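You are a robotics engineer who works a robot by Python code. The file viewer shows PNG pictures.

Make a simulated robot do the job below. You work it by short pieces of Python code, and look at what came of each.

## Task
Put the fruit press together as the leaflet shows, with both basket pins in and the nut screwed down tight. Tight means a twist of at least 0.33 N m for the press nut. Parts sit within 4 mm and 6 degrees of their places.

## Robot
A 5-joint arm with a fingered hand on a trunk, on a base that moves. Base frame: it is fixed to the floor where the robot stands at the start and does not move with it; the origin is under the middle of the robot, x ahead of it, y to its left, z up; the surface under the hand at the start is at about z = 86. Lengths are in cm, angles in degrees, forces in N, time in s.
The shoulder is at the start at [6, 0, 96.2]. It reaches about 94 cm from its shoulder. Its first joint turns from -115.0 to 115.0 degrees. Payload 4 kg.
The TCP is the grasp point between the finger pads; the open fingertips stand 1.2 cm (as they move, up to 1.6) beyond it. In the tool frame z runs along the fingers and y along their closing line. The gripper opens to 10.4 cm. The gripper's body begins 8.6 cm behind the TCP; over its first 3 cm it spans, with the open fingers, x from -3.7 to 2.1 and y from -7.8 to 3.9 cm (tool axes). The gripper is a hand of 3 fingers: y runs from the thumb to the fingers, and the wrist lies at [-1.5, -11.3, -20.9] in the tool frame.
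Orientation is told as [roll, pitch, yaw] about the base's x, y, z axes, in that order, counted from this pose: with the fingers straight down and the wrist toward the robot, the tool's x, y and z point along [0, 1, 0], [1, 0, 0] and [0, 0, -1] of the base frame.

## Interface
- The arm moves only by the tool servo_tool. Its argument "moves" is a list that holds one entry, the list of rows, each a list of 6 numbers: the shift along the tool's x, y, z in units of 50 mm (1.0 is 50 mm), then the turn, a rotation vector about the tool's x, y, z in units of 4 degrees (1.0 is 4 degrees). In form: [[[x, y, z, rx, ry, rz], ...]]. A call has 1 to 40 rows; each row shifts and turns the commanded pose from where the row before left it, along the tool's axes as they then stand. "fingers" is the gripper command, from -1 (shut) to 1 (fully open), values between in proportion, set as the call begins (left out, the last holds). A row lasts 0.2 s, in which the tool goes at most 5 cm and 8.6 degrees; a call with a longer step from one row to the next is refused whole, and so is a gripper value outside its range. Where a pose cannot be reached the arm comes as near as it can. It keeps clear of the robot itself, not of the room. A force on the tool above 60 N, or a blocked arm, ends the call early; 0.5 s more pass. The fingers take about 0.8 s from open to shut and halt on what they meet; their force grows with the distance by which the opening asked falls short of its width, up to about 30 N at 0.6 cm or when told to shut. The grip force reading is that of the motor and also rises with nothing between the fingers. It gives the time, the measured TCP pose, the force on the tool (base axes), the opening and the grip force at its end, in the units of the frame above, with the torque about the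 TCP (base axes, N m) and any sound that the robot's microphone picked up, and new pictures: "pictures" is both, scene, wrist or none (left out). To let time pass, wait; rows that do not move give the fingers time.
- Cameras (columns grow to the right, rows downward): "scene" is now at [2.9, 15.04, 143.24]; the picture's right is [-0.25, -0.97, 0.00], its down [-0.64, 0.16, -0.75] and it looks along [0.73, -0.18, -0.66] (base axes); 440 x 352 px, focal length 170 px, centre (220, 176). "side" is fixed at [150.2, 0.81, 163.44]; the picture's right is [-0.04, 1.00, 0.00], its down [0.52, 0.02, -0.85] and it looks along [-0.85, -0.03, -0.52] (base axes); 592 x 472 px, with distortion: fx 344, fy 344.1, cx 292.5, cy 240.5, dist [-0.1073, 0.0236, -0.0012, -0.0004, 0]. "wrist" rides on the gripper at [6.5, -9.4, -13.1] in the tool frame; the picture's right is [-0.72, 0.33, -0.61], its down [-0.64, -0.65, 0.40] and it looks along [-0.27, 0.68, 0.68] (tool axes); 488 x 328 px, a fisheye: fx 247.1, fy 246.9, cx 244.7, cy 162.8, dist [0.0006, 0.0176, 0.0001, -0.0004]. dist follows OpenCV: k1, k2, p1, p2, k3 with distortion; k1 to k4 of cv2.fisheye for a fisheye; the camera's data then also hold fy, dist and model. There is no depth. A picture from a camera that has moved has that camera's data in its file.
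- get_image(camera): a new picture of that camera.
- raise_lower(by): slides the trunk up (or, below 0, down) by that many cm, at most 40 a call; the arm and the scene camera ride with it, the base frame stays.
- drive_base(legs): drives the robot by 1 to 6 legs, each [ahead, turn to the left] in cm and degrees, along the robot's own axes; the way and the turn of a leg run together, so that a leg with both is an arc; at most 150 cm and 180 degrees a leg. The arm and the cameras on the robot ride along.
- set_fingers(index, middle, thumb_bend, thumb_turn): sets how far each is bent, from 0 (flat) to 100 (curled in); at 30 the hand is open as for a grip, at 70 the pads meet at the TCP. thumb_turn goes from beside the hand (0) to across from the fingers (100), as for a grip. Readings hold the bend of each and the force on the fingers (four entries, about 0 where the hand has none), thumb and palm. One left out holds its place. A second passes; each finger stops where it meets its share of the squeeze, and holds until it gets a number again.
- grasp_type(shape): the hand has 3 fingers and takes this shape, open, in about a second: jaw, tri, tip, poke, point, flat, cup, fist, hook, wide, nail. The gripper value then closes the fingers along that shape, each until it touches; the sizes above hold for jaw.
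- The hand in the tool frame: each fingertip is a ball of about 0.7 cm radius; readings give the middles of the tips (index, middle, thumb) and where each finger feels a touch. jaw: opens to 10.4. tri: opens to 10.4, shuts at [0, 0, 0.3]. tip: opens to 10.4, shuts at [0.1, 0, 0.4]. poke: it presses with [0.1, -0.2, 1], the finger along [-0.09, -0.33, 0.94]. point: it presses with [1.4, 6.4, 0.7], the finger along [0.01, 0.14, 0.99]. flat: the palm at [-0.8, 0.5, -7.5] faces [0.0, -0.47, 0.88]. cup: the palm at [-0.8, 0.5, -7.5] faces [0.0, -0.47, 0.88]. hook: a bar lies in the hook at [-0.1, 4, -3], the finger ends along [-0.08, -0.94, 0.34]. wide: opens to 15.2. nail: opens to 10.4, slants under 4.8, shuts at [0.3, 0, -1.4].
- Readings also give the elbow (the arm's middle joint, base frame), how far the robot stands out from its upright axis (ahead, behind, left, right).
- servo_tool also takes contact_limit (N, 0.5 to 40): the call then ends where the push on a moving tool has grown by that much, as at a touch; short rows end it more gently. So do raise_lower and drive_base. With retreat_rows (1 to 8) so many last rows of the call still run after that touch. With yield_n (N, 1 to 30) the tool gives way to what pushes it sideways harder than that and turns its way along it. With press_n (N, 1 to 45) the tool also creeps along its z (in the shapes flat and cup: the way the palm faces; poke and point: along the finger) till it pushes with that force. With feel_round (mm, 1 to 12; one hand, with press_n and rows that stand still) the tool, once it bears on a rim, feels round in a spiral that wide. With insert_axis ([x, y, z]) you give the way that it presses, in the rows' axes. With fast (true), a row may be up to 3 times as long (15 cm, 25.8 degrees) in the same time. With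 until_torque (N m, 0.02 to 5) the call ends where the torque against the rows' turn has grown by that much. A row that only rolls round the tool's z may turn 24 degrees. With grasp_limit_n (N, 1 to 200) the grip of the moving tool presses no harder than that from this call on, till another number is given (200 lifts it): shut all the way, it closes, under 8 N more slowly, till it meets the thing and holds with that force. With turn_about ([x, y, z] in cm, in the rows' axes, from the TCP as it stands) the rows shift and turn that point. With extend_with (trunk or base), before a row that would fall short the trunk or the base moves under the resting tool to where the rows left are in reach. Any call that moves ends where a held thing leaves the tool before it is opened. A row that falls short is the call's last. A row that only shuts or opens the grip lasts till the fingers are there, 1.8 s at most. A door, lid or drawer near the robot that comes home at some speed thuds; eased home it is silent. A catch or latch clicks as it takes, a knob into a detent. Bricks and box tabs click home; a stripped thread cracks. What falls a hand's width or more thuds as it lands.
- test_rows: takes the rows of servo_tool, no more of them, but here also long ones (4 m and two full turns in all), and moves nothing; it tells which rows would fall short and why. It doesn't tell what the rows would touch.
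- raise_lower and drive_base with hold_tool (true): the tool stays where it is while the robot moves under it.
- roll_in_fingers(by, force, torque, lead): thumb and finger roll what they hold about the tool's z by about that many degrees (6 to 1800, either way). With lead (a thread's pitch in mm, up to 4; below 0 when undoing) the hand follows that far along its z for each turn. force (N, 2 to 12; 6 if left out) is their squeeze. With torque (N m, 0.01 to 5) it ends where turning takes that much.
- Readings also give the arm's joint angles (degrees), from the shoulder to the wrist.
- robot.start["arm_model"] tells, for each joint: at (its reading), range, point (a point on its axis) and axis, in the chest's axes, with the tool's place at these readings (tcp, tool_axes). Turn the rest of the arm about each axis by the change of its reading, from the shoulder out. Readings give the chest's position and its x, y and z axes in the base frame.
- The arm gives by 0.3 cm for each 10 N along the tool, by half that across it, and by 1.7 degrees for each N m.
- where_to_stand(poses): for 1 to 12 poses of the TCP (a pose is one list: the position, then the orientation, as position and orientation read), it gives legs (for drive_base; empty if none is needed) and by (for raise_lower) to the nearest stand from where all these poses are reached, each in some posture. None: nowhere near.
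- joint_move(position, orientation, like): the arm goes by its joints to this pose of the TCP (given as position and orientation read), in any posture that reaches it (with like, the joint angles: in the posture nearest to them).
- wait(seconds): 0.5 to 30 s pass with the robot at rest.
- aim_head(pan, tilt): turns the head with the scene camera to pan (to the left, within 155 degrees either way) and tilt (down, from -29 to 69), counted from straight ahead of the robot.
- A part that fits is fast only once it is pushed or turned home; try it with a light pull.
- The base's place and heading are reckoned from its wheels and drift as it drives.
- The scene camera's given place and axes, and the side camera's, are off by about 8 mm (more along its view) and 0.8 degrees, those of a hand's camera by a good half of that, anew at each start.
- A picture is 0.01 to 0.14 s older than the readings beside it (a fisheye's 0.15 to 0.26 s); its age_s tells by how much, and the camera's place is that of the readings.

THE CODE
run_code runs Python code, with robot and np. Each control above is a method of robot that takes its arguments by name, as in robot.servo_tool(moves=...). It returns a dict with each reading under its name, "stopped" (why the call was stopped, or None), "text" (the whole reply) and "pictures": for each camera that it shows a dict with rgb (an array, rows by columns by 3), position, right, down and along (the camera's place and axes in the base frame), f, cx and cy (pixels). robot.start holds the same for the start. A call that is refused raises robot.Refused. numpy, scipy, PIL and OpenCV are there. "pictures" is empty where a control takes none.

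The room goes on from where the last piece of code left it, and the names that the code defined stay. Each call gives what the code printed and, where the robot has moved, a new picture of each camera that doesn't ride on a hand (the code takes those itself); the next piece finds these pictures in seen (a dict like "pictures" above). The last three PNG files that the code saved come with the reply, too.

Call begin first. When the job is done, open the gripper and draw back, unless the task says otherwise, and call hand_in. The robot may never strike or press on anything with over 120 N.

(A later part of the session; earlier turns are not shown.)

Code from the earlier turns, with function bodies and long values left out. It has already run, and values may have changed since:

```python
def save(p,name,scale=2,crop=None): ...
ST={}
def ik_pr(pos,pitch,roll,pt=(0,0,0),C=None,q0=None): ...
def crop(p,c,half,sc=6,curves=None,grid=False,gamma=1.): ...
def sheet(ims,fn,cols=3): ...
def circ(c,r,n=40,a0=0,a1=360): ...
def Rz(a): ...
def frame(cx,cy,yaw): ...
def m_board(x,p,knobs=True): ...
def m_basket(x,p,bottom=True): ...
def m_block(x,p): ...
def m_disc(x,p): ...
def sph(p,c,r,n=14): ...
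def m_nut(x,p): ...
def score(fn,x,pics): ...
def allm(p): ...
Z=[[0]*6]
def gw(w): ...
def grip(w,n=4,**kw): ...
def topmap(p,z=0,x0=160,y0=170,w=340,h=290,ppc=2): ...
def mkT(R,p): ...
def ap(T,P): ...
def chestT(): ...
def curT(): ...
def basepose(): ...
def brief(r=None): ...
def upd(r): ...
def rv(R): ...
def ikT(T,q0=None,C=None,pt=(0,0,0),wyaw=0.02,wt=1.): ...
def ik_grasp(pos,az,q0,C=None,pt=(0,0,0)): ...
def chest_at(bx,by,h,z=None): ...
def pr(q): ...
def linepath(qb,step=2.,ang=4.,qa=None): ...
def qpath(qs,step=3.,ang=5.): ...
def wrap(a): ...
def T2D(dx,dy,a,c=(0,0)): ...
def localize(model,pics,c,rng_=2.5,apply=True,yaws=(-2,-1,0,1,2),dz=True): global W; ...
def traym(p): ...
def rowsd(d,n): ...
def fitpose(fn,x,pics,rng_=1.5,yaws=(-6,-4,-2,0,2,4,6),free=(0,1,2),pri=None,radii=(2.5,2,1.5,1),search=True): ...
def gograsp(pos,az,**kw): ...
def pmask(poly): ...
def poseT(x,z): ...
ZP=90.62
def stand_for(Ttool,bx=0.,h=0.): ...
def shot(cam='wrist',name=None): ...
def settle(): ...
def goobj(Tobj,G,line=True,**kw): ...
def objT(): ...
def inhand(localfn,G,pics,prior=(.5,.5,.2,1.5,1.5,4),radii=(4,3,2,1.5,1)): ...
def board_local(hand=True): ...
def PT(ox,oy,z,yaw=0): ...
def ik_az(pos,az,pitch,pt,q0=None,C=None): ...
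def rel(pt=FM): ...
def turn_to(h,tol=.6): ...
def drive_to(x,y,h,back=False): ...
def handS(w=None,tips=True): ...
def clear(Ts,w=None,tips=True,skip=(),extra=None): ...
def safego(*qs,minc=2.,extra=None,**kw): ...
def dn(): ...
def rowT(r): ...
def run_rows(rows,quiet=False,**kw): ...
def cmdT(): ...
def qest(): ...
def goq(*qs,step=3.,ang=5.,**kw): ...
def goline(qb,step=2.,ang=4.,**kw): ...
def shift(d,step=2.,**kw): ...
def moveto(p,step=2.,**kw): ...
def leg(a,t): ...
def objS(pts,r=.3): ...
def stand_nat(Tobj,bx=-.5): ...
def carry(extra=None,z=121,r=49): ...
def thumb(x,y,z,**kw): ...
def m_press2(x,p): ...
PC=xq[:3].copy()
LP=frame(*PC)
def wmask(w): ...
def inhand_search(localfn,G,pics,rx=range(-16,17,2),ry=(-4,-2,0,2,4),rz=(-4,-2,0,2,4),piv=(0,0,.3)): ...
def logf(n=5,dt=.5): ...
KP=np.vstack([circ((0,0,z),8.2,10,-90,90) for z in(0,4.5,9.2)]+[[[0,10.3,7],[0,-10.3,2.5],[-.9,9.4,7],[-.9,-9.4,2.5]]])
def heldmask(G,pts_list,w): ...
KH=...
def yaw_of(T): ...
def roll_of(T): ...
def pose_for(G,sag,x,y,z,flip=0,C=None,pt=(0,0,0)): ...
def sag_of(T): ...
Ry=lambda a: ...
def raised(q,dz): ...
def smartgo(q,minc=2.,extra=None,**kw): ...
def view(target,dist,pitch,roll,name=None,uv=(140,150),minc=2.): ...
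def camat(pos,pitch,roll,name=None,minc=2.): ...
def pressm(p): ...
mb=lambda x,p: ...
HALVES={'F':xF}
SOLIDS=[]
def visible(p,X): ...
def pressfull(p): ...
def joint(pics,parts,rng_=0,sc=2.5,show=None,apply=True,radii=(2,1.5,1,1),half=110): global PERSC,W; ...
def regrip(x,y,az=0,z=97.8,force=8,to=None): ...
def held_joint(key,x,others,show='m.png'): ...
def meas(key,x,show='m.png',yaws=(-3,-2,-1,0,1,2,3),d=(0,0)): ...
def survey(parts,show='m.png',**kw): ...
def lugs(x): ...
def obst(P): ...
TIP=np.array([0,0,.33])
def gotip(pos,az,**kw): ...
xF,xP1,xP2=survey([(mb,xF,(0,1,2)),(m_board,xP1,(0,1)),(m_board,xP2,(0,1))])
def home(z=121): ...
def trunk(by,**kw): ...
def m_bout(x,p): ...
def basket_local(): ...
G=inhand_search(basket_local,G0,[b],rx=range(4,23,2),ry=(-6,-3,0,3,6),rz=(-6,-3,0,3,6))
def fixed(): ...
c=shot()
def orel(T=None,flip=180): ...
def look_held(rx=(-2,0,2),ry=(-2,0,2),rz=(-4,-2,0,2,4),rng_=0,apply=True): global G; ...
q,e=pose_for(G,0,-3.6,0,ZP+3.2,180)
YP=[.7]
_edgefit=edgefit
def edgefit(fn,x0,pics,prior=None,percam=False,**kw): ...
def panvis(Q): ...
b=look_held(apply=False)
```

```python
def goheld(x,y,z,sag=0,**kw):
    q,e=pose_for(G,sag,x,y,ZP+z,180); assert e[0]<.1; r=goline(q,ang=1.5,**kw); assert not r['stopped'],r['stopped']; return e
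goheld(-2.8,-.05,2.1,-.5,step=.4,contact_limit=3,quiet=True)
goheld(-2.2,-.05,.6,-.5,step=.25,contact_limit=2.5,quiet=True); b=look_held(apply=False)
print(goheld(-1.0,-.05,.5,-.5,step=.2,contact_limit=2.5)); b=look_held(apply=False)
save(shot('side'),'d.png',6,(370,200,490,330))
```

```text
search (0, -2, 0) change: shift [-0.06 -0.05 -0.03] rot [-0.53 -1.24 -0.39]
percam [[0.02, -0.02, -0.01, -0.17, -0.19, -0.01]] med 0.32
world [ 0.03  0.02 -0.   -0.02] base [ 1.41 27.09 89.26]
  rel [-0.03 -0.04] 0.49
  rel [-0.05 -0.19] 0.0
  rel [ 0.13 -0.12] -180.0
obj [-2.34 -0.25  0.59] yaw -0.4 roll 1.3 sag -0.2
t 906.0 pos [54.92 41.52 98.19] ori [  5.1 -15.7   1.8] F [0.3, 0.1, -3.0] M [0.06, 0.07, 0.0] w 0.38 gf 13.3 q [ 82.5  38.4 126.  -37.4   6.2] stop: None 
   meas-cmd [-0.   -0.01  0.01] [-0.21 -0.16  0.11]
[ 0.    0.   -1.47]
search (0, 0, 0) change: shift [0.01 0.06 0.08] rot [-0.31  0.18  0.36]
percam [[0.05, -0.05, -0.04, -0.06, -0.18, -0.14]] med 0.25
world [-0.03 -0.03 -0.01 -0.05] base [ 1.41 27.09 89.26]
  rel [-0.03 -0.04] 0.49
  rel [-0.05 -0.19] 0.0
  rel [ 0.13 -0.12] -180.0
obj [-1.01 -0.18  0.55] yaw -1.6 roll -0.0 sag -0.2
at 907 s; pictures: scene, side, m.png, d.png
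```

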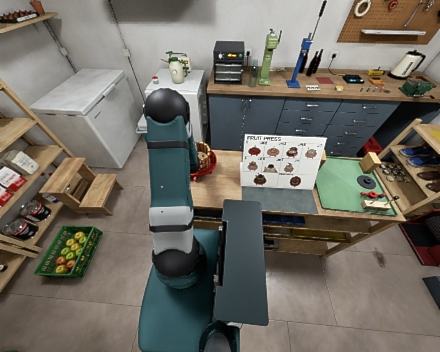

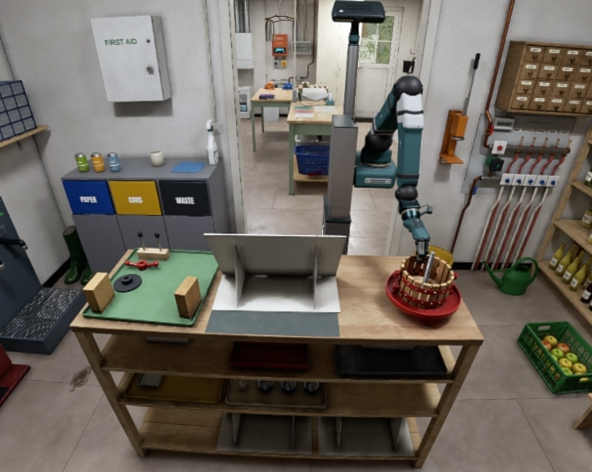

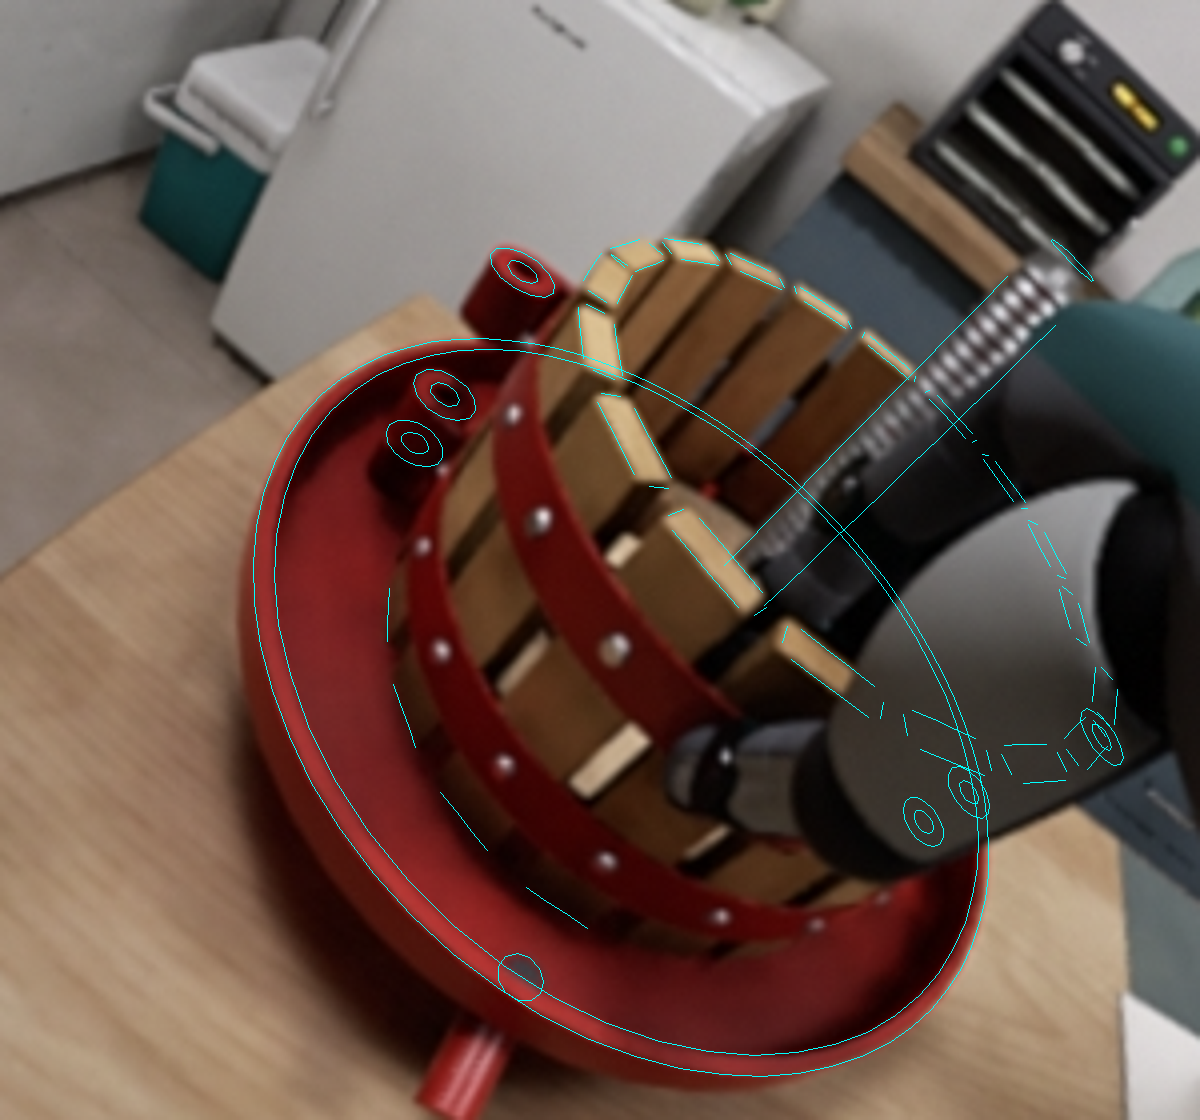

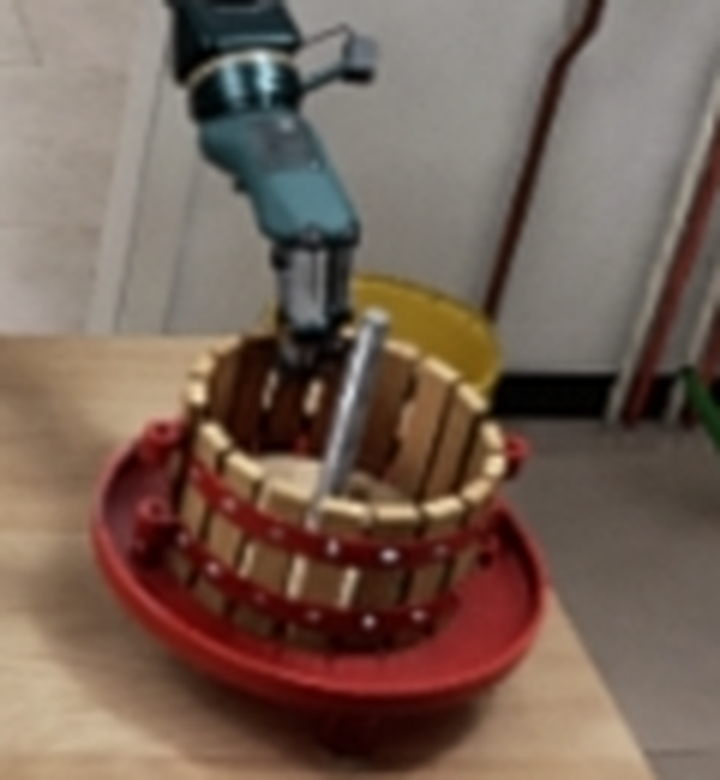

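```python
def goheld2(x,y,z,yaw=0,**kw):
    To=mkT(Rz(PC[2]+180+yaw),LP((x,y,ZP+z))); q,e=ikT(To@np.linalg.inv(G),qest(),wyaw=2,pt=G[:3,3]+G[:3,2]*3); r=goline(q,ang=1.,**kw); return e
print(goheld2(-.45,.05,.4,step=.15,contact_limit=2.5)); assert not ST['stopped']
b=look_held(apply=False)
run_rows(rowsd((0,0,-.6),6),contact_limit=3.5); logf(1)
b=look_held(apply=False)
```

```text
t 908.1 pos [55.43 41.71 98.  ] ori [  3.8 -15.8   3.3] F [0.0, -0.2, -1.6] M [-0.02, 0.05, 0.0] w 0.33 gf 13.1 q [ 82.3  39.1 125.2 -37.3   4.6] stop: None 
   meas-cmd [ 0.12 -0.09 -0.06] [-0.03  0.03 -0.19]
[ 0.05  1.14 -0.36]
search (0, 0, 0) change: shift [-0.02  0.09  0.1 ] rot [ 0.11  0.31 -0.17]
percam [[0.02, -0.02, -0.02, -0.07, -0.22, -0.26]] med 0.26
world [ 0.08  0.   -0.01 -0.02] base [ 1.41 27.09 89.26]
  rel [-0.03 -0.04] 0.49
  rel [-0.05 -0.19] 0.0
  rel [ 0.13 -0.12] -180.0
obj [-0.46  0.07  0.32] yaw -0.1 roll 0.9 sag -0.1
NEW stopped in row 4 the force on the tool changed by as much as was asked; the commanded pose now lies on the row's line, as far along as the tool got
t 910.4 pos [55.3  41.82 97.95] ori [  3.8 -15.8   3.3] F [-0.2, 0.3, -2.8] M [-0.01, 0.04, -0.02] w 0.33 gf 12.8 q [ 82.2  39.3 125.  -37.3   4.7] stop: stopped in row 4: the force on the tool changed by as much as was asked; the commanded pose now lies on the row's line, as far along as the tool got 
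910.9 0.33 13.1 [6.5, 5.1] 11.8 [[0.52, 0.66, 0.43], [-1.05, 0.42, 0.43], [0.01, -1.32, 0.31]] [70.0, 70.0, 67.0, 100.0] [-0.6, 0.2, -2.6] [0.02, 0.11, 0.03]
search (0, 0, 0) change: shift [0.01 0.01 0.03] rot [-0.48  0.47  0.49]
percam [[0.02, -0.02, -0.01, -0.11, -0.14, -0.28]] med 0.26
world [ 0.05 -0.06 -0.01 -0.02] base [ 1.41 27.09 89.26]
  rel [-0.03 -0.04] 0.49
  rel [-0.05 -0.19] 0.0
  rel [ 0.13 -0.12] -180.0
obj [-0.35  0.14  0.24] yaw -0.4 roll 0.4 sag 0.3
at 912 s; pictures: scene, side, m.png
```

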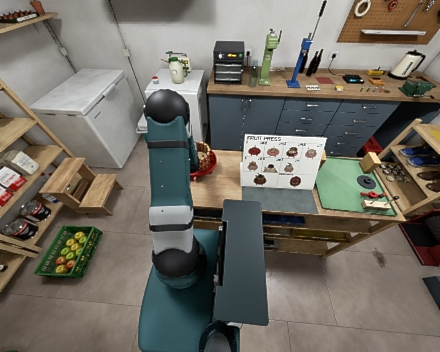

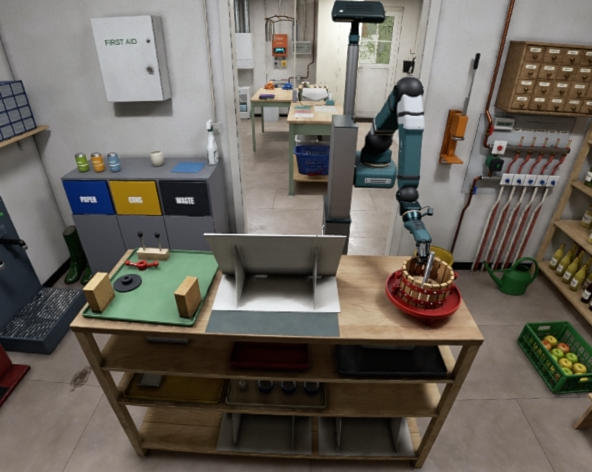

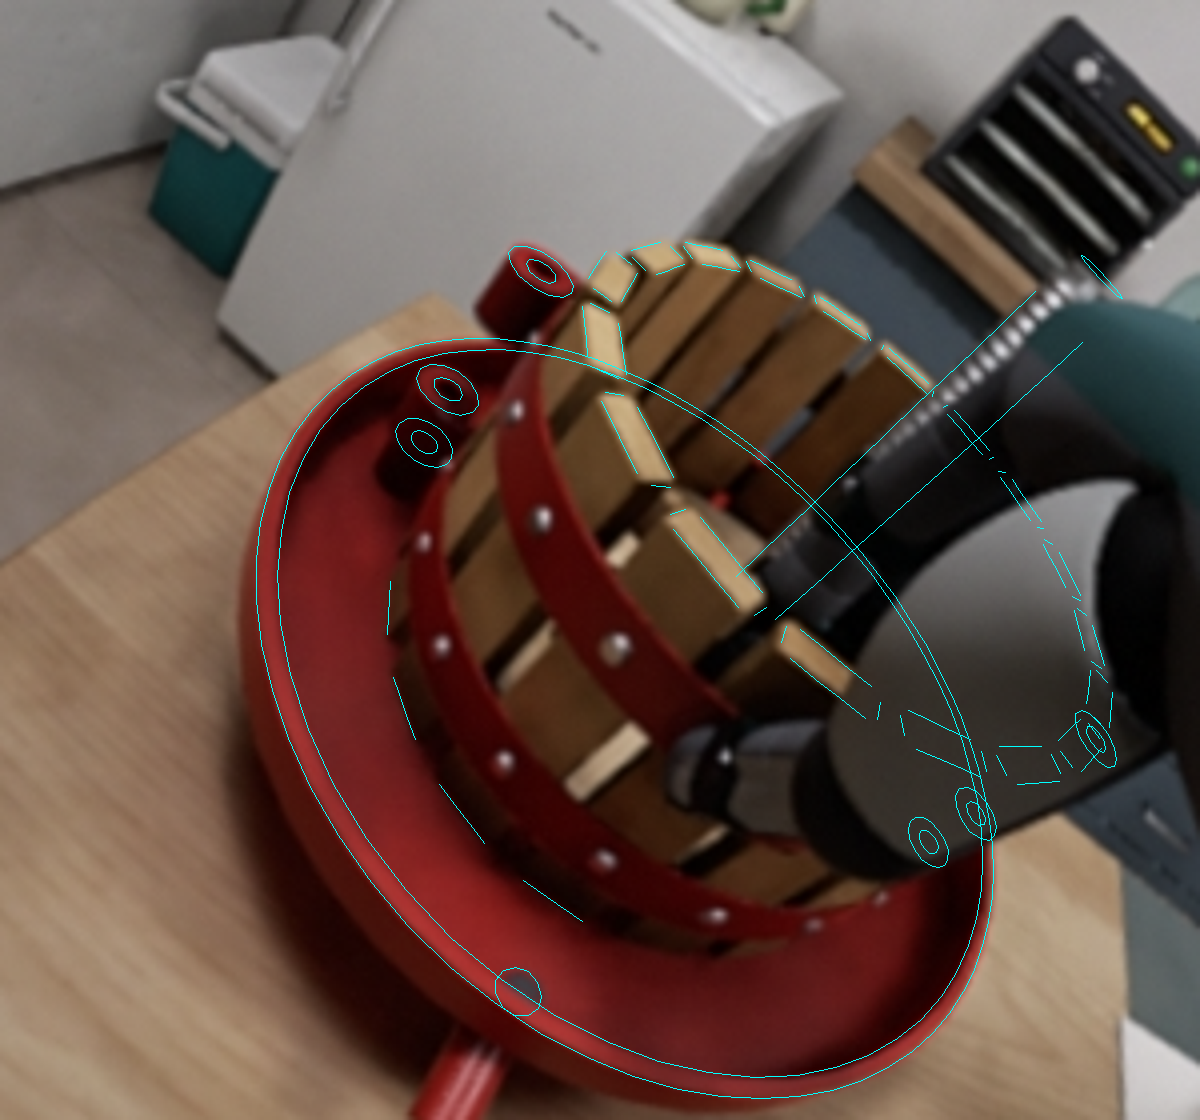

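```python
shift(Rz(PC[2])@[.33,-.12,0],step=.1,quiet=True); b=look_held(apply=False)
shift((0,0,-.3),step=.1); logf(1)
grip(3.2,6); print(ST['finger forces'])
shift((-.8,0,4.5),step=.6,contact_limit=3,quiet=True); assert not ST['stopped']; shift((-3,0,11),quiet=True); grip(10.3)
xG=xF.copy(); xG[:3]=PC+[0,0,180]; HALVES['G']=xG
YP[0]=.4
xF,xG,xP1,xP2=survey([(mb,xF,(0,1,2)),(mb,xG,(0,1,2)),(m_board,xP1,(0,1)),(m_board,xP2,(0,1))],radii=(4,3,2,1.5,1)); HALVES['F']=xF; HALVES['G']=xG; print(lugs(xF),lugs(xG))
```

```text
search (0, 0, 0) change: shift [ 0.01  0.03 -0.01] rot [-0.03  0.1  -0.26]
percam [[-0.01, 0.01, 0.01, -0.04, -0.16, -0.27]] med 0.23
world [ 0.02 -0.05 -0.01  0.01] base [ 1.41 27.09 89.26]
  rel [-0.03 -0.04] 0.49
  rel [-0.05 -0.19] 0.0
  rel [ 0.13 -0.12] -180.0
obj [-0.08  0.07  0.23] yaw -0.2 roll 0.4 sag 0.4
t 915.1 pos [55.66 41.62 97.9 ] ori [  3.9 -16.    3.2] F [0.1, 0.0, 4.9] M [0.02, 0.06, -0.04] w 0.33 gf 13.1 q [ 82.3  39.7 124.4 -37.3   4.6] stop: None 
   meas-cmd [ 0.02 -0.09  0.25] [ 0.11 -0.19 -0.13]
915.6 0.33 12.7 [7.0, 5.8] 12.9 [[0.52, 0.66, 0.43], [-1.05, 0.42, 0.43], [0.0, -1.16, 0.32]] [70.0, 71.0, 67.0, 100.0] [0.0, -0.5, 3.7] [0.02, 0.08, 0.0]
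[0.0, 0.0, 0.0, 0.0, 0.1, 0.1]
percam [[-0.08, -0.03, -0.08, -0.11, 0.03, 0.03], [-0.03, 0.07, 0.07, -0.28, 0.19, -0.14], [0.07, -0.04, 0.03, -0.05, -0.04, -0.15]] med 0.2
world [ 0.25 -0.16  0.07  0.02] base [ 1.15 27.33 89.19]
  rel [-0.03 -0.04] 0.69
  rel [-0.09  0.12] 178.54
  rel [-0.05 -0.18] 0.0
  rel [ 0.11 -0.05] -180.0
[array([-0.14,  9.33]), array([ 0.09, -9.41])] [array([-0.32, -9.25]), array([0.15, 9.49])]
at 932 s; pictures: scene, side, m.png, m2.png
```

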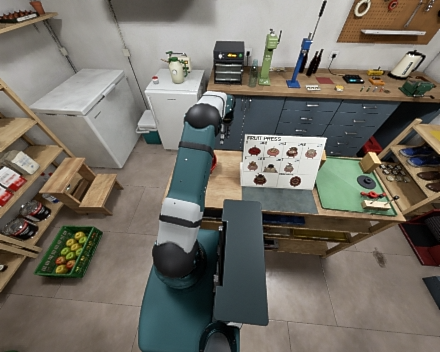

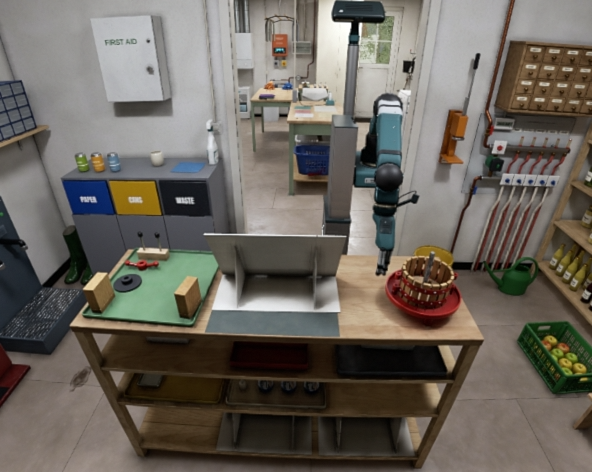

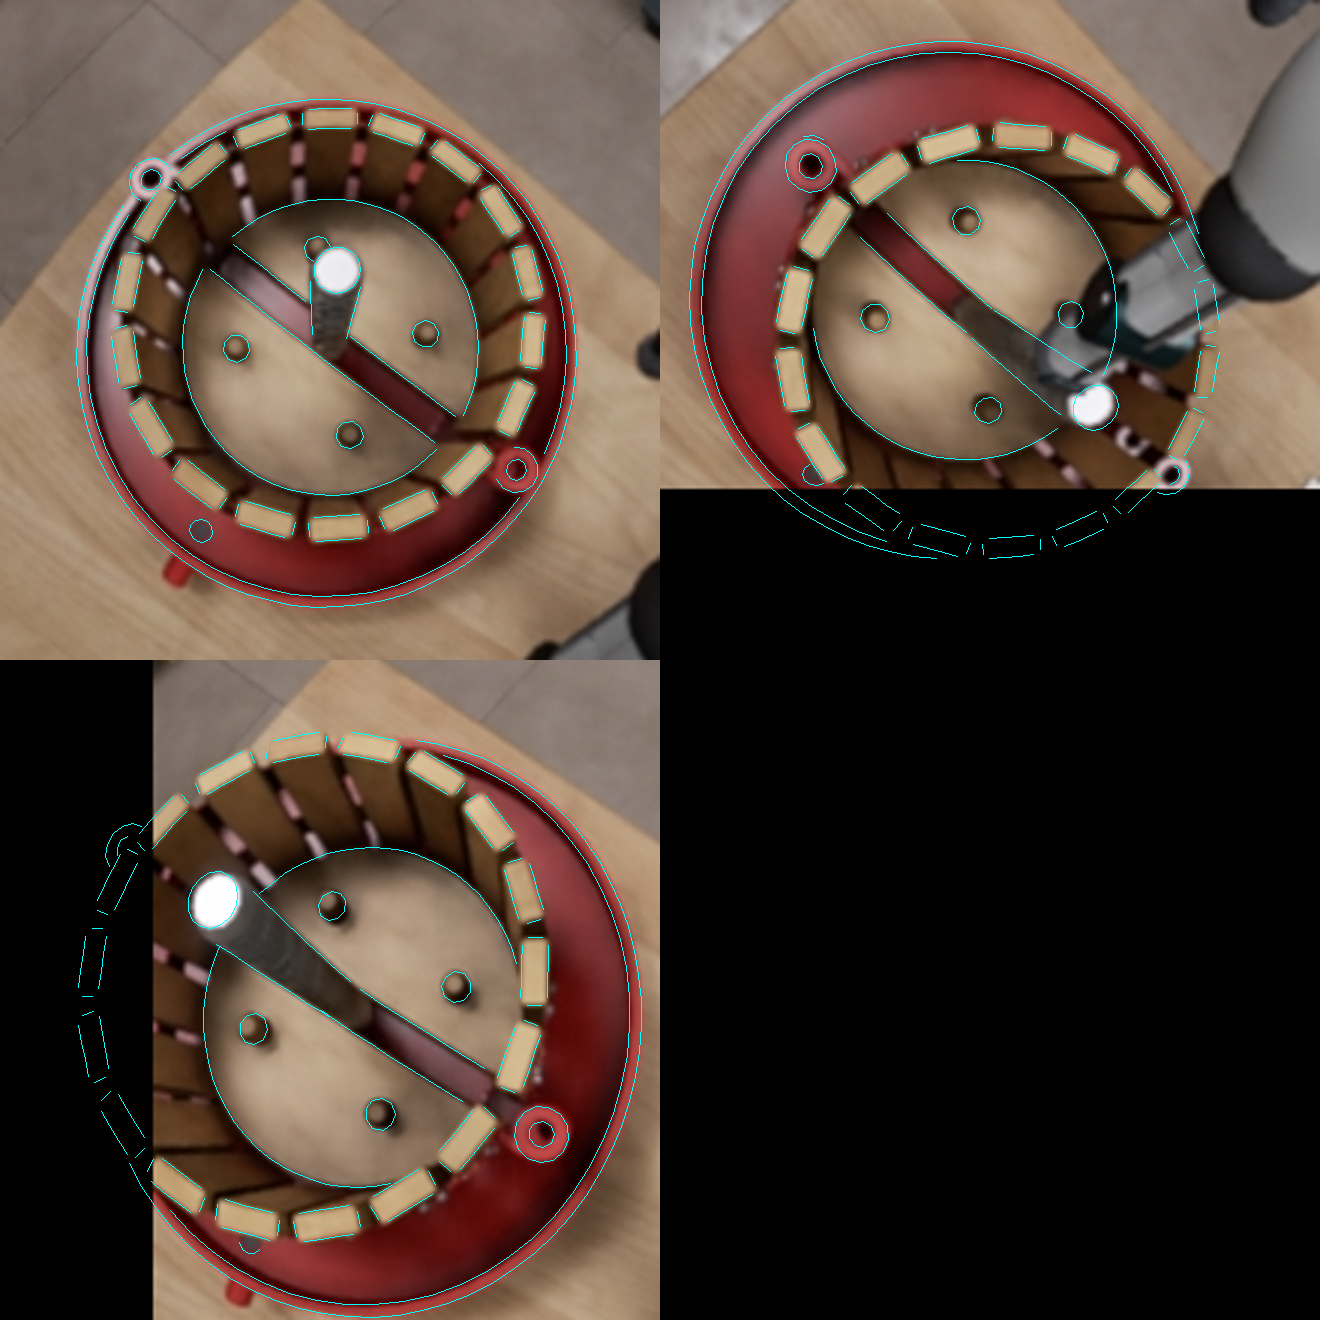

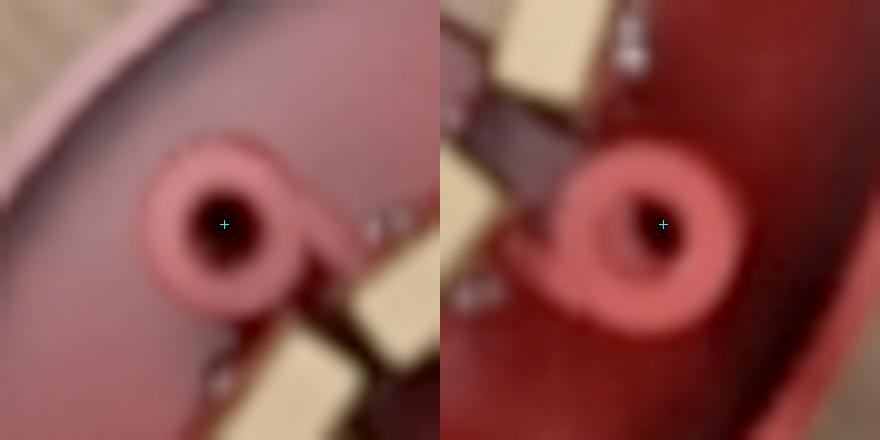

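```python
def fixed(): return [(mb,xF,()),(mb,xG,()),(m_board,xP1,()),(m_board,xP2,())]
def tcp_rel(b,pt=(0,0,0)): return (ap(b['tcp'],pt)-LP((0,0,0)))@Rz(PC[2])
YP[0]=.1
q,e,gam=ik_grasp(LP((0,-9.5,106)),PC[2]-3,qest(),pt=TIP); print(gam); smartgo(q,quiet=True)
upd(robot.grasp_type(shape='tip')); grip(3.3)
gotip(LP((0,-9.45,101)),PC[2]-3,step=1,contact_limit=3,quiet=True)
gotip(LP((0,-9.45,97.45)),PC[2]-3,step=.3,contact_limit=2.5); print(ST['finger forces'])
settle(); b=shot(); b['mask']=wmask(3.3); joint([b],fixed(),apply=False,show='m.png',half=165); print(tcp_rel(b,TIP))
```

```text
-0.6854664790898007
t 941.8 pos [63.16 31.8  97.73] ori [-0.9 -0.1 -1.6] F [0.2, 0.3, -0.3] M [0.0, 0.01, -0.03] w 3.25 gf 0.1 q [92.1 45.3 98.9 -1.2 -1.4] stop: None 
   meas-cmd [ 0.06 -0.17 -0.05] [-0.26 -0.09  0.17]
[0.0, 0.0, 0.0, 0.0, 0.1, 0.1]
percam [[-0.03, 0.02, 0.03, 0.02, 0.03, 0.04]] med 0.23
world [0.03 0.01 0.01 0.03] base [ 1.15 27.33 89.19]
  rel [-0.03 -0.04] 0.69
  rel [-0.09  0.12] 178.54
  rel [-0.05 -0.18] 0.0
  rel [ 0.11 -0.05] -180.0
[ 0.09 -9.58 97.4 ]
at 942 s; pictures: scene, side, m.png
```

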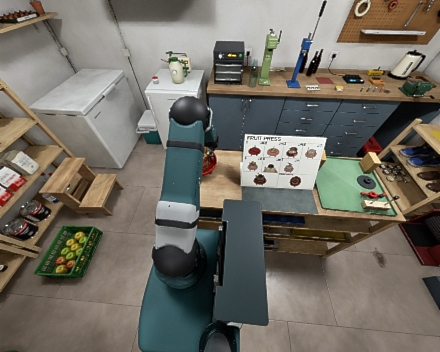

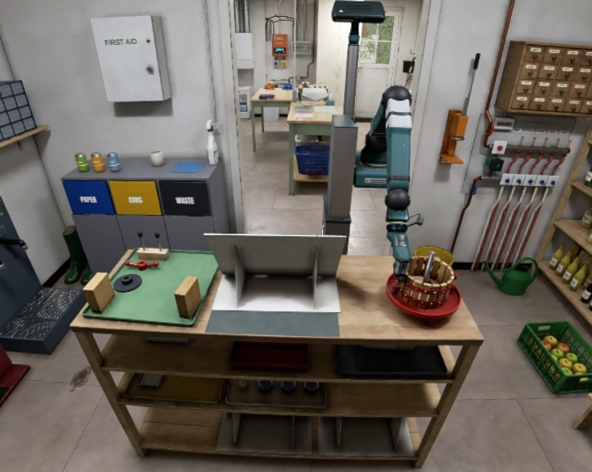

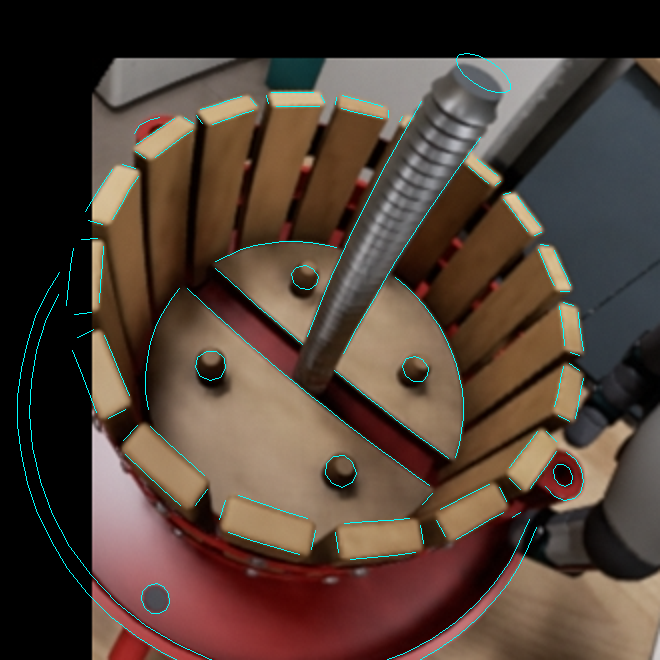

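```python
import inspect
print(rel(TIP)); 
b=shot('wrist'); b['mask']=wmask(ST['grip_width'])
print(tcp_rel(b,TIP))
sheet([crop(b,LP((0,-9.35,97.4)),60,6,gamma=.8),crop(b,LP((0,-9.35,97.4)),60,6,gamma=.8,curves=mb(xG,b)+[circ(LP((0,-9.35,98.25)),.9)])],'a.png',2)
save(b,'b.png',2)
```

```text
[ 0.07 -9.63 97.39]
[ 0.12 -9.56 97.46]
at 942 s; pictures: a.png, b.png
```

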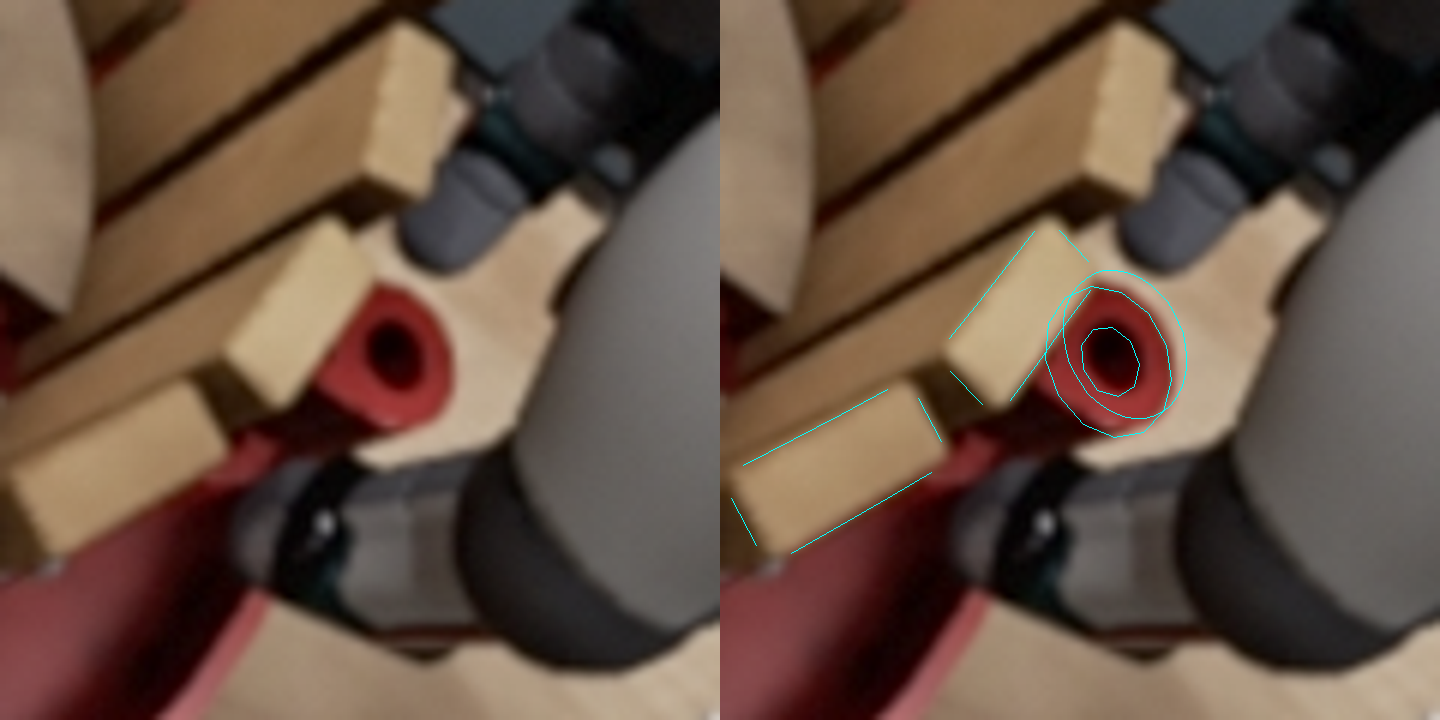

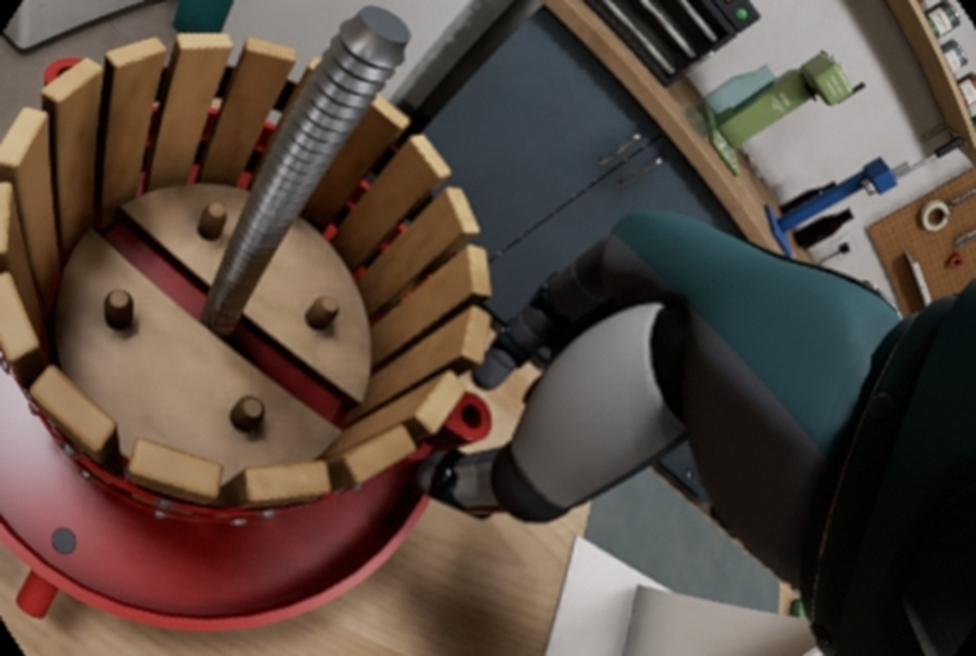

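```python
shift(Rz(PC[2])@[-0.08,0.15,0],step=.3)
r=upd(robot.servo_tool(moves=[Z*10],fingers=-1,grasp_limit_n=5)); brief(); print(ST['finger forces'],ST['fingertips'])
settle(); brief(); print(ST['finger forces'],ST['fingertips'])
b=shot('wrist'); b['mask']=wmask(ST['grip_width']); print(tcp_rel(b,TIP))
sheet([crop(b,LP((0,-9.35,97.4)),60,6,gamma=.8),crop(b,LP((0,-9.35,97.4)),60,6,gamma=.8,curves=mb(xG,b)+[circ(LP((0,-9.35,98.25)),.9)])],'a.png',2)
```

```text
t 943.1 pos [63.17 32.05 97.71] ori [-0.8 -0.1 -1.5] F [-0.9, -0.6, 0.5] M [0.05, 0.0, 0.02] w 3.25 gf 0.0 q [91.9 45.2 99.1 -1.4 -1.3] stop: None 
   meas-cmd [ 0.15 -0.07 -0.07] [-0.16 -0.1   0.14]
t 946.5 pos [63.09 32.03 97.7 ] ori [-0.8 -0.1 -1.6] F [-0.5, -0.5, -0.6] M [-0.01, 0.0, 0.0] w 1.52 gf 3.2 q [91.9 45.3 99.1 -1.4 -1.3] stop: None 
[2.8, 0.0, 0.0, 0.1, 2.4, 0.0] [[0.09, 1.09, 0.39], [-0.87, -0.4, -5.14], [0.02, -1.72, 0.28]]
t 947.0 pos [63.09 32.03 97.7 ] ori [-0.8 -0.1 -1.6] F [0.6, -0.4, -0.1] M [0.0, 0.02, 0.02] w 1.52 gf 3.2 q [91.9 45.3 99.1 -1.4 -1.3] stop: None 
[2.7, 0.0, 0.0, 0.0, 2.4, 0.1] [[0.09, 1.09, 0.39], [-0.87, -0.4, -5.14], [0.02, -1.72, 0.28]]
[ 0.05 -9.28 97.42]
at 947 s; pictures: scene, side, a.png
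```

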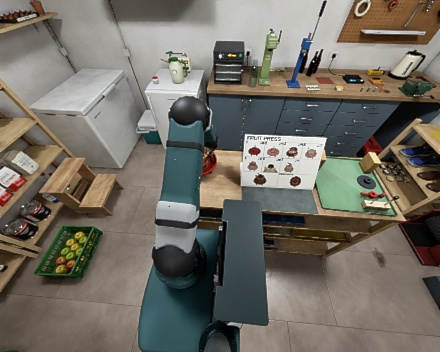

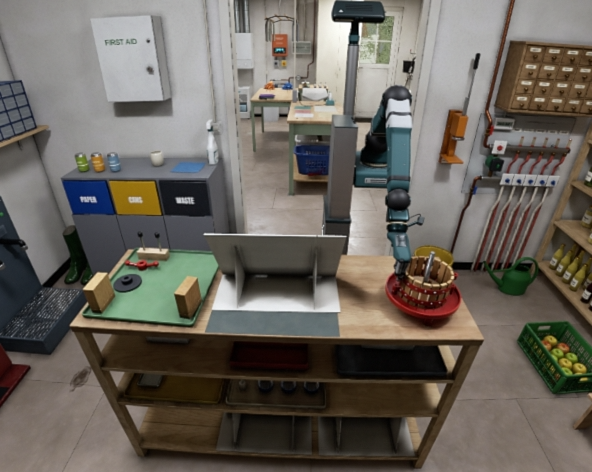

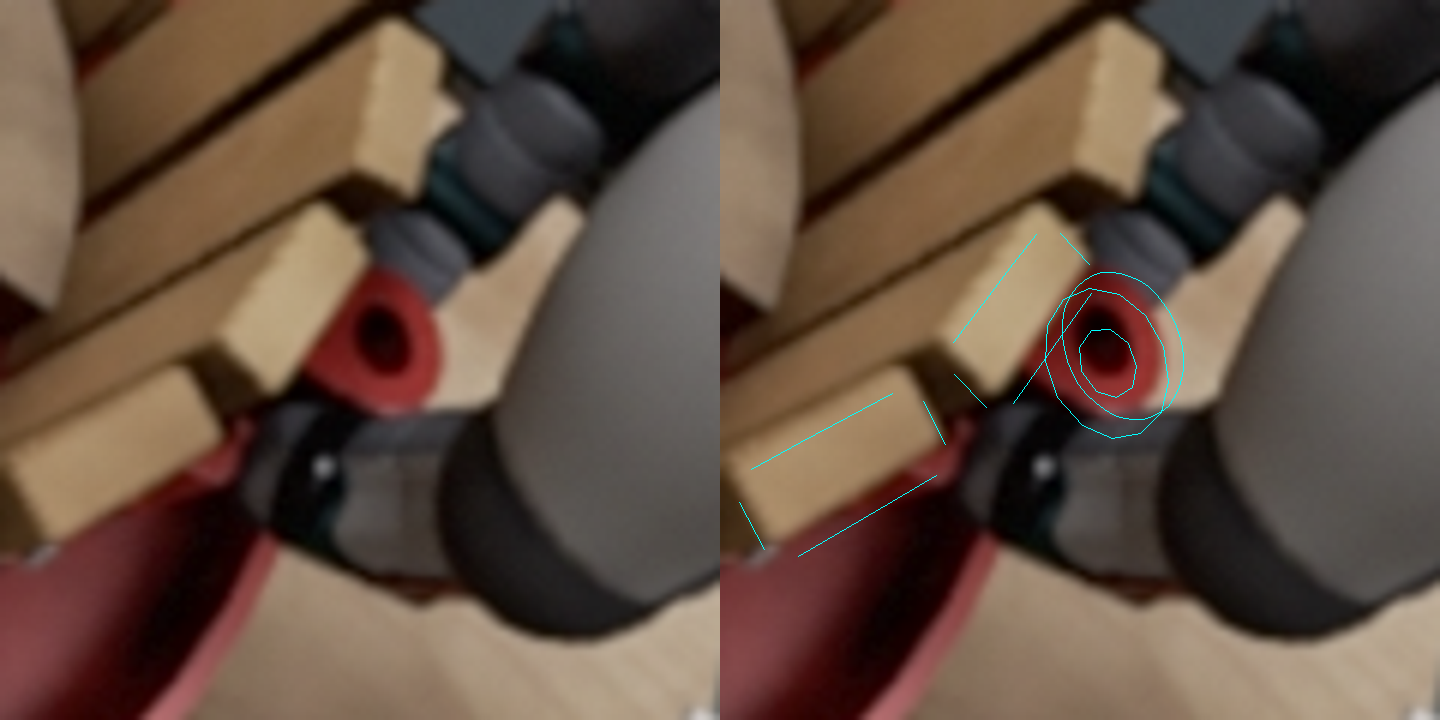

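```python
o=joint([b],[(mb,xF,()),(mb,xG,(0,1,2)),(m_board,xP1,()),(m_board,xP2,())],show='m.png')
print(lugs(o[1]),tcp_rel(b,TIP),tcp_rel(b,(0.05,-.31,.33)))
```

```text
percam [[-0.03, 0.02, 0.03, -0.02, 0.08, -0.07]] med 0.28
world [-0.02  0.12  0.    0.03] base [ 1.16 27.21 89.19]
  rel [-0.03 -0.04] 0.69
  rel [-0.07  0.12] 179.08
  rel [-0.05 -0.18] 0.0
  rel [ 0.11 -0.05] -180.0
[array([-0.22, -9.25]), array([0.08, 9.49])] [ 0.07 -9.43 97.35] [-0.24 -9.36 97.35]
at 947 s; pictures: m.png
```

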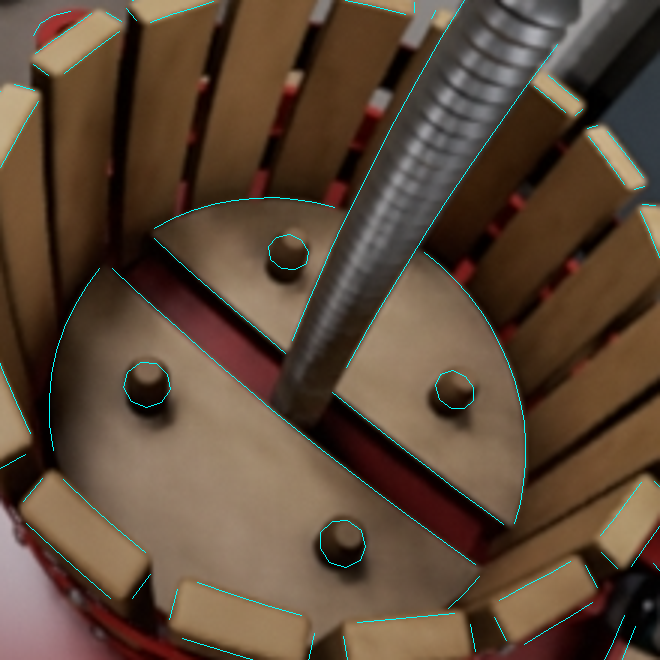

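```python
xG=o[1]
shift(Rz(PC[2])@[0.24,-0.1,0],step=.1); settle(); brief(); print(ST['finger forces'],ST['fingertips'])
b=shot('wrist'); b['mask']=wmask(ST['grip_width'])
o=joint([b],[(mb,xF,(0,1,2)),(mb,xG,(0,1,2)),(m_board,xP1,()),(m_board,xP2,())],show='m.png')
print(lugs(o[0]),lugs(o[1]),tcp_rel(b,TIP))
sheet([crop(b,LP((0,-9.35,97.4)),60,6,gamma=.8),crop(b,LP((0,-9.35,97.4)),60,6,gamma=.8,curves=mb(o[1],b)+[circ(LP((0,-9.35,98.25)),.9)])],'a.png',2)
```

```text
t 947.7 pos [63.26 31.8  97.81] ori [-0.8 -0.1 -1.6] F [-1.2, -1.0, 0.3] M [0.01, 0.03, 0.0] w 1.52 gf 2.6 q [92.  45.4 98.8 -1.2 -1.4] stop: None 
   meas-cmd [-0.02 -0.12  0.03] [-0.16 -0.1   0.11]
t 948.2 pos [63.27 31.79 97.81] ori [-0.8 -0.1 -1.6] F [0.1, 0.1, -0.7] M [-0.02, 0.0, 0.0] w 1.51 gf 2.7 q [92.  45.4 98.8 -1.2 -1.4] stop: None 
[2.2, 0.1, 0.0, 0.0, 2.4, 0.1] [[0.09, 1.09, 0.39], [-0.87, -0.4, -5.14], [0.02, -1.72, 0.28]]
percam [[-0.01, 0.01, 0.01, -0.06, -0.19, 0.04]] med 0.23
world [-0.01 -0.09 -0.    0.01] base [ 1.18 27.3  89.19]
  rel [ 0.01 -0.04] 0.56
  rel [0.01 0.16] 179.42
  rel [-0.05 -0.18] 0.0
  rel [ 0.11 -0.05] -180.0
[array([-0.08,  9.33]), array([ 0.1 , -9.41])] [array([-0.09, -9.21]), array([0.1 , 9.53])] [ 0.19 -9.55 97.32]
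at 948 s; pictures: scene, side, m.png, a.png
```

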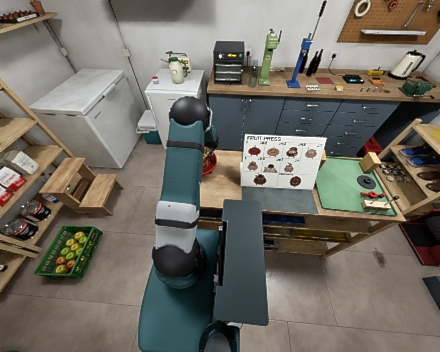

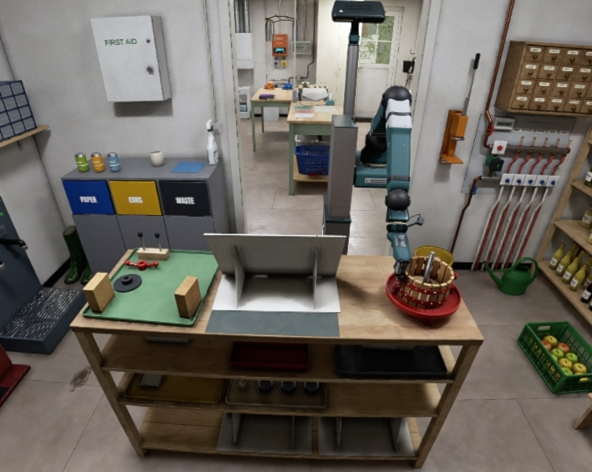

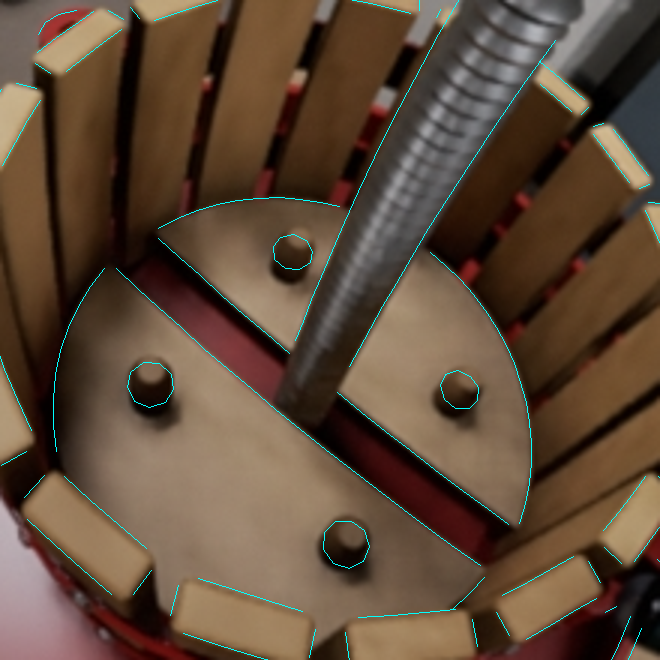

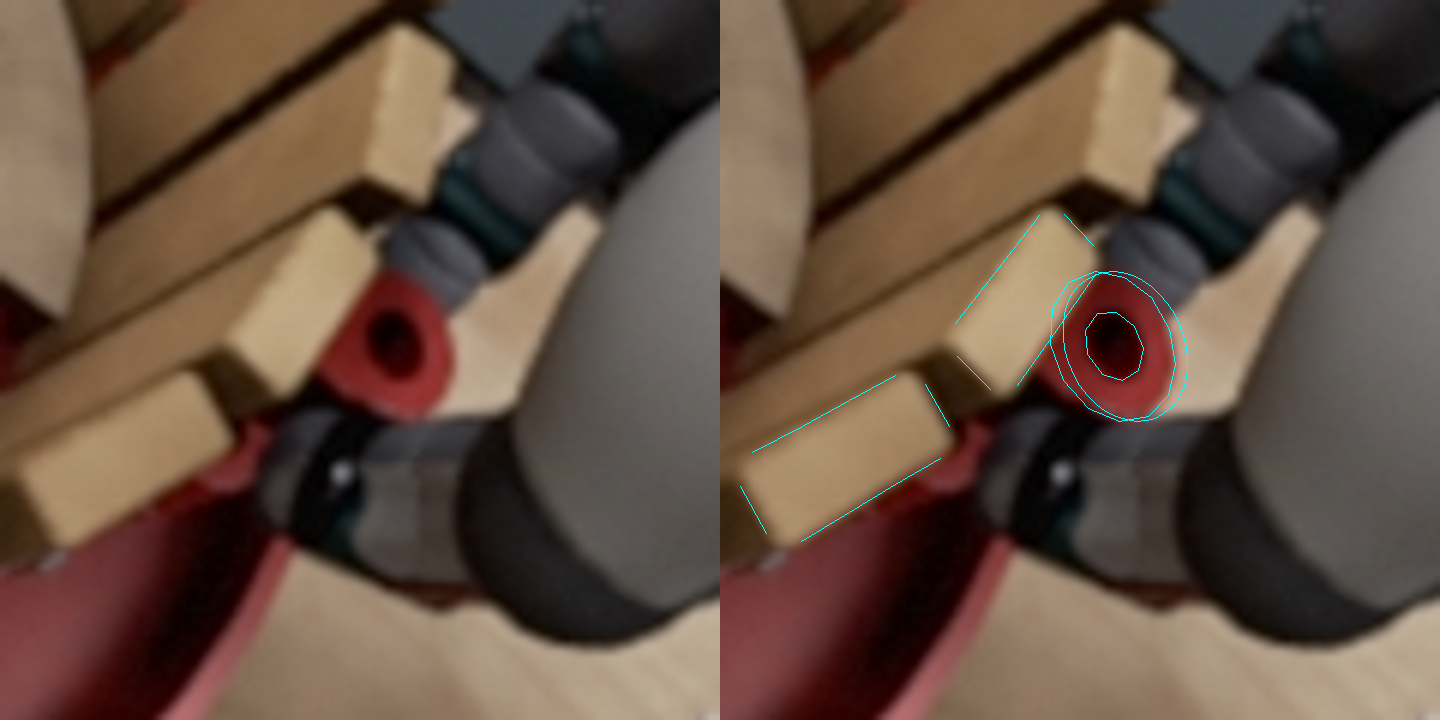

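```python
xF,xG=o[:2]
r=upd(robot.servo_tool(moves=[Z*5],fingers=-1,grasp_limit_n=7)); print(ST['finger forces'],ST['fingertips'])
shift(Rz(PC[2])@[0.12,-0.13,0],step=.1); settle(); brief(); print(ST['finger forces'],ST['fingertips'])
b=shot('wrist'); b['mask']=wmask(ST['grip_width'])
o=joint([b],[(mb,xF,(0,1,2)),(mb,xG,(0,1,2)),(m_board,xP1,()),(m_board,xP2,())])
print(lugs(o[0]),lugs(o[1]),tcp_rel(b,TIP))
sheet([crop(b,LP((0,-9.35,97.4)),60,6,gamma=.8),crop(b,LP((0,-9.35,97.4)),60,6,gamma=.8,curves=mb(o[1],b)+[circ(LP((0,-9.35,98.25)),.9)])],'a.png',2)
```

```text
[2.1, 0.1, 0.1, 0.0, 2.4, 0.0] [[0.09, 1.09, 0.39], [-0.87, -0.4, -5.14], [0.02, -1.72, 0.28]]
t 950.2 pos [63.31 31.67 97.58] ori [-0.9 -0.1 -1.6] F [0.2, 0.4, 0.6] M [0.03, 0.01, 0.01] w 1.51 gf 2.2 q [92.2 45.7 98.3 -1.  -1.5] stop: None 
   meas-cmd [-0.1 -0.2 -0.2] [-0.26 -0.09  0.23]
t 950.7 pos [63.31 31.66 97.58] ori [-0.9 -0.1 -1.6] F [0.3, 0.1, 0.8] M [-0.01, 0.01, 0.0] w 1.5 gf 3.2 q [92.2 45.6 98.4 -1.  -1.6] stop: None 
[1.7, 0.0, 0.0, 0.0, 1.7, 0.0] [[0.13, 0.95, 0.23], [-0.92, -0.4, -5.28], [0.01, -1.72, 0.19]]
percam [[0.01, -0.01, -0.01, -0.15, 0.05, -0.01]] med 0.25
world [ 0.03 -0.    0.03 -0.01] base [ 1.14 27.33 89.17]
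  rel [ 0.02 -0.04] 0.55
  rel [-0.01  0.17] 179.72
  rel [-0.05 -0.18] 0.0
  rel [ 0.11 -0.05] -180.0
[array([-0.07,  9.33]), array([ 0.11, -9.41])] [array([-0.06, -9.2 ]), array([0.03, 9.54])] [ 0.33 -9.72 97.33]
at 951 s; pictures: scene, side, a.png
```

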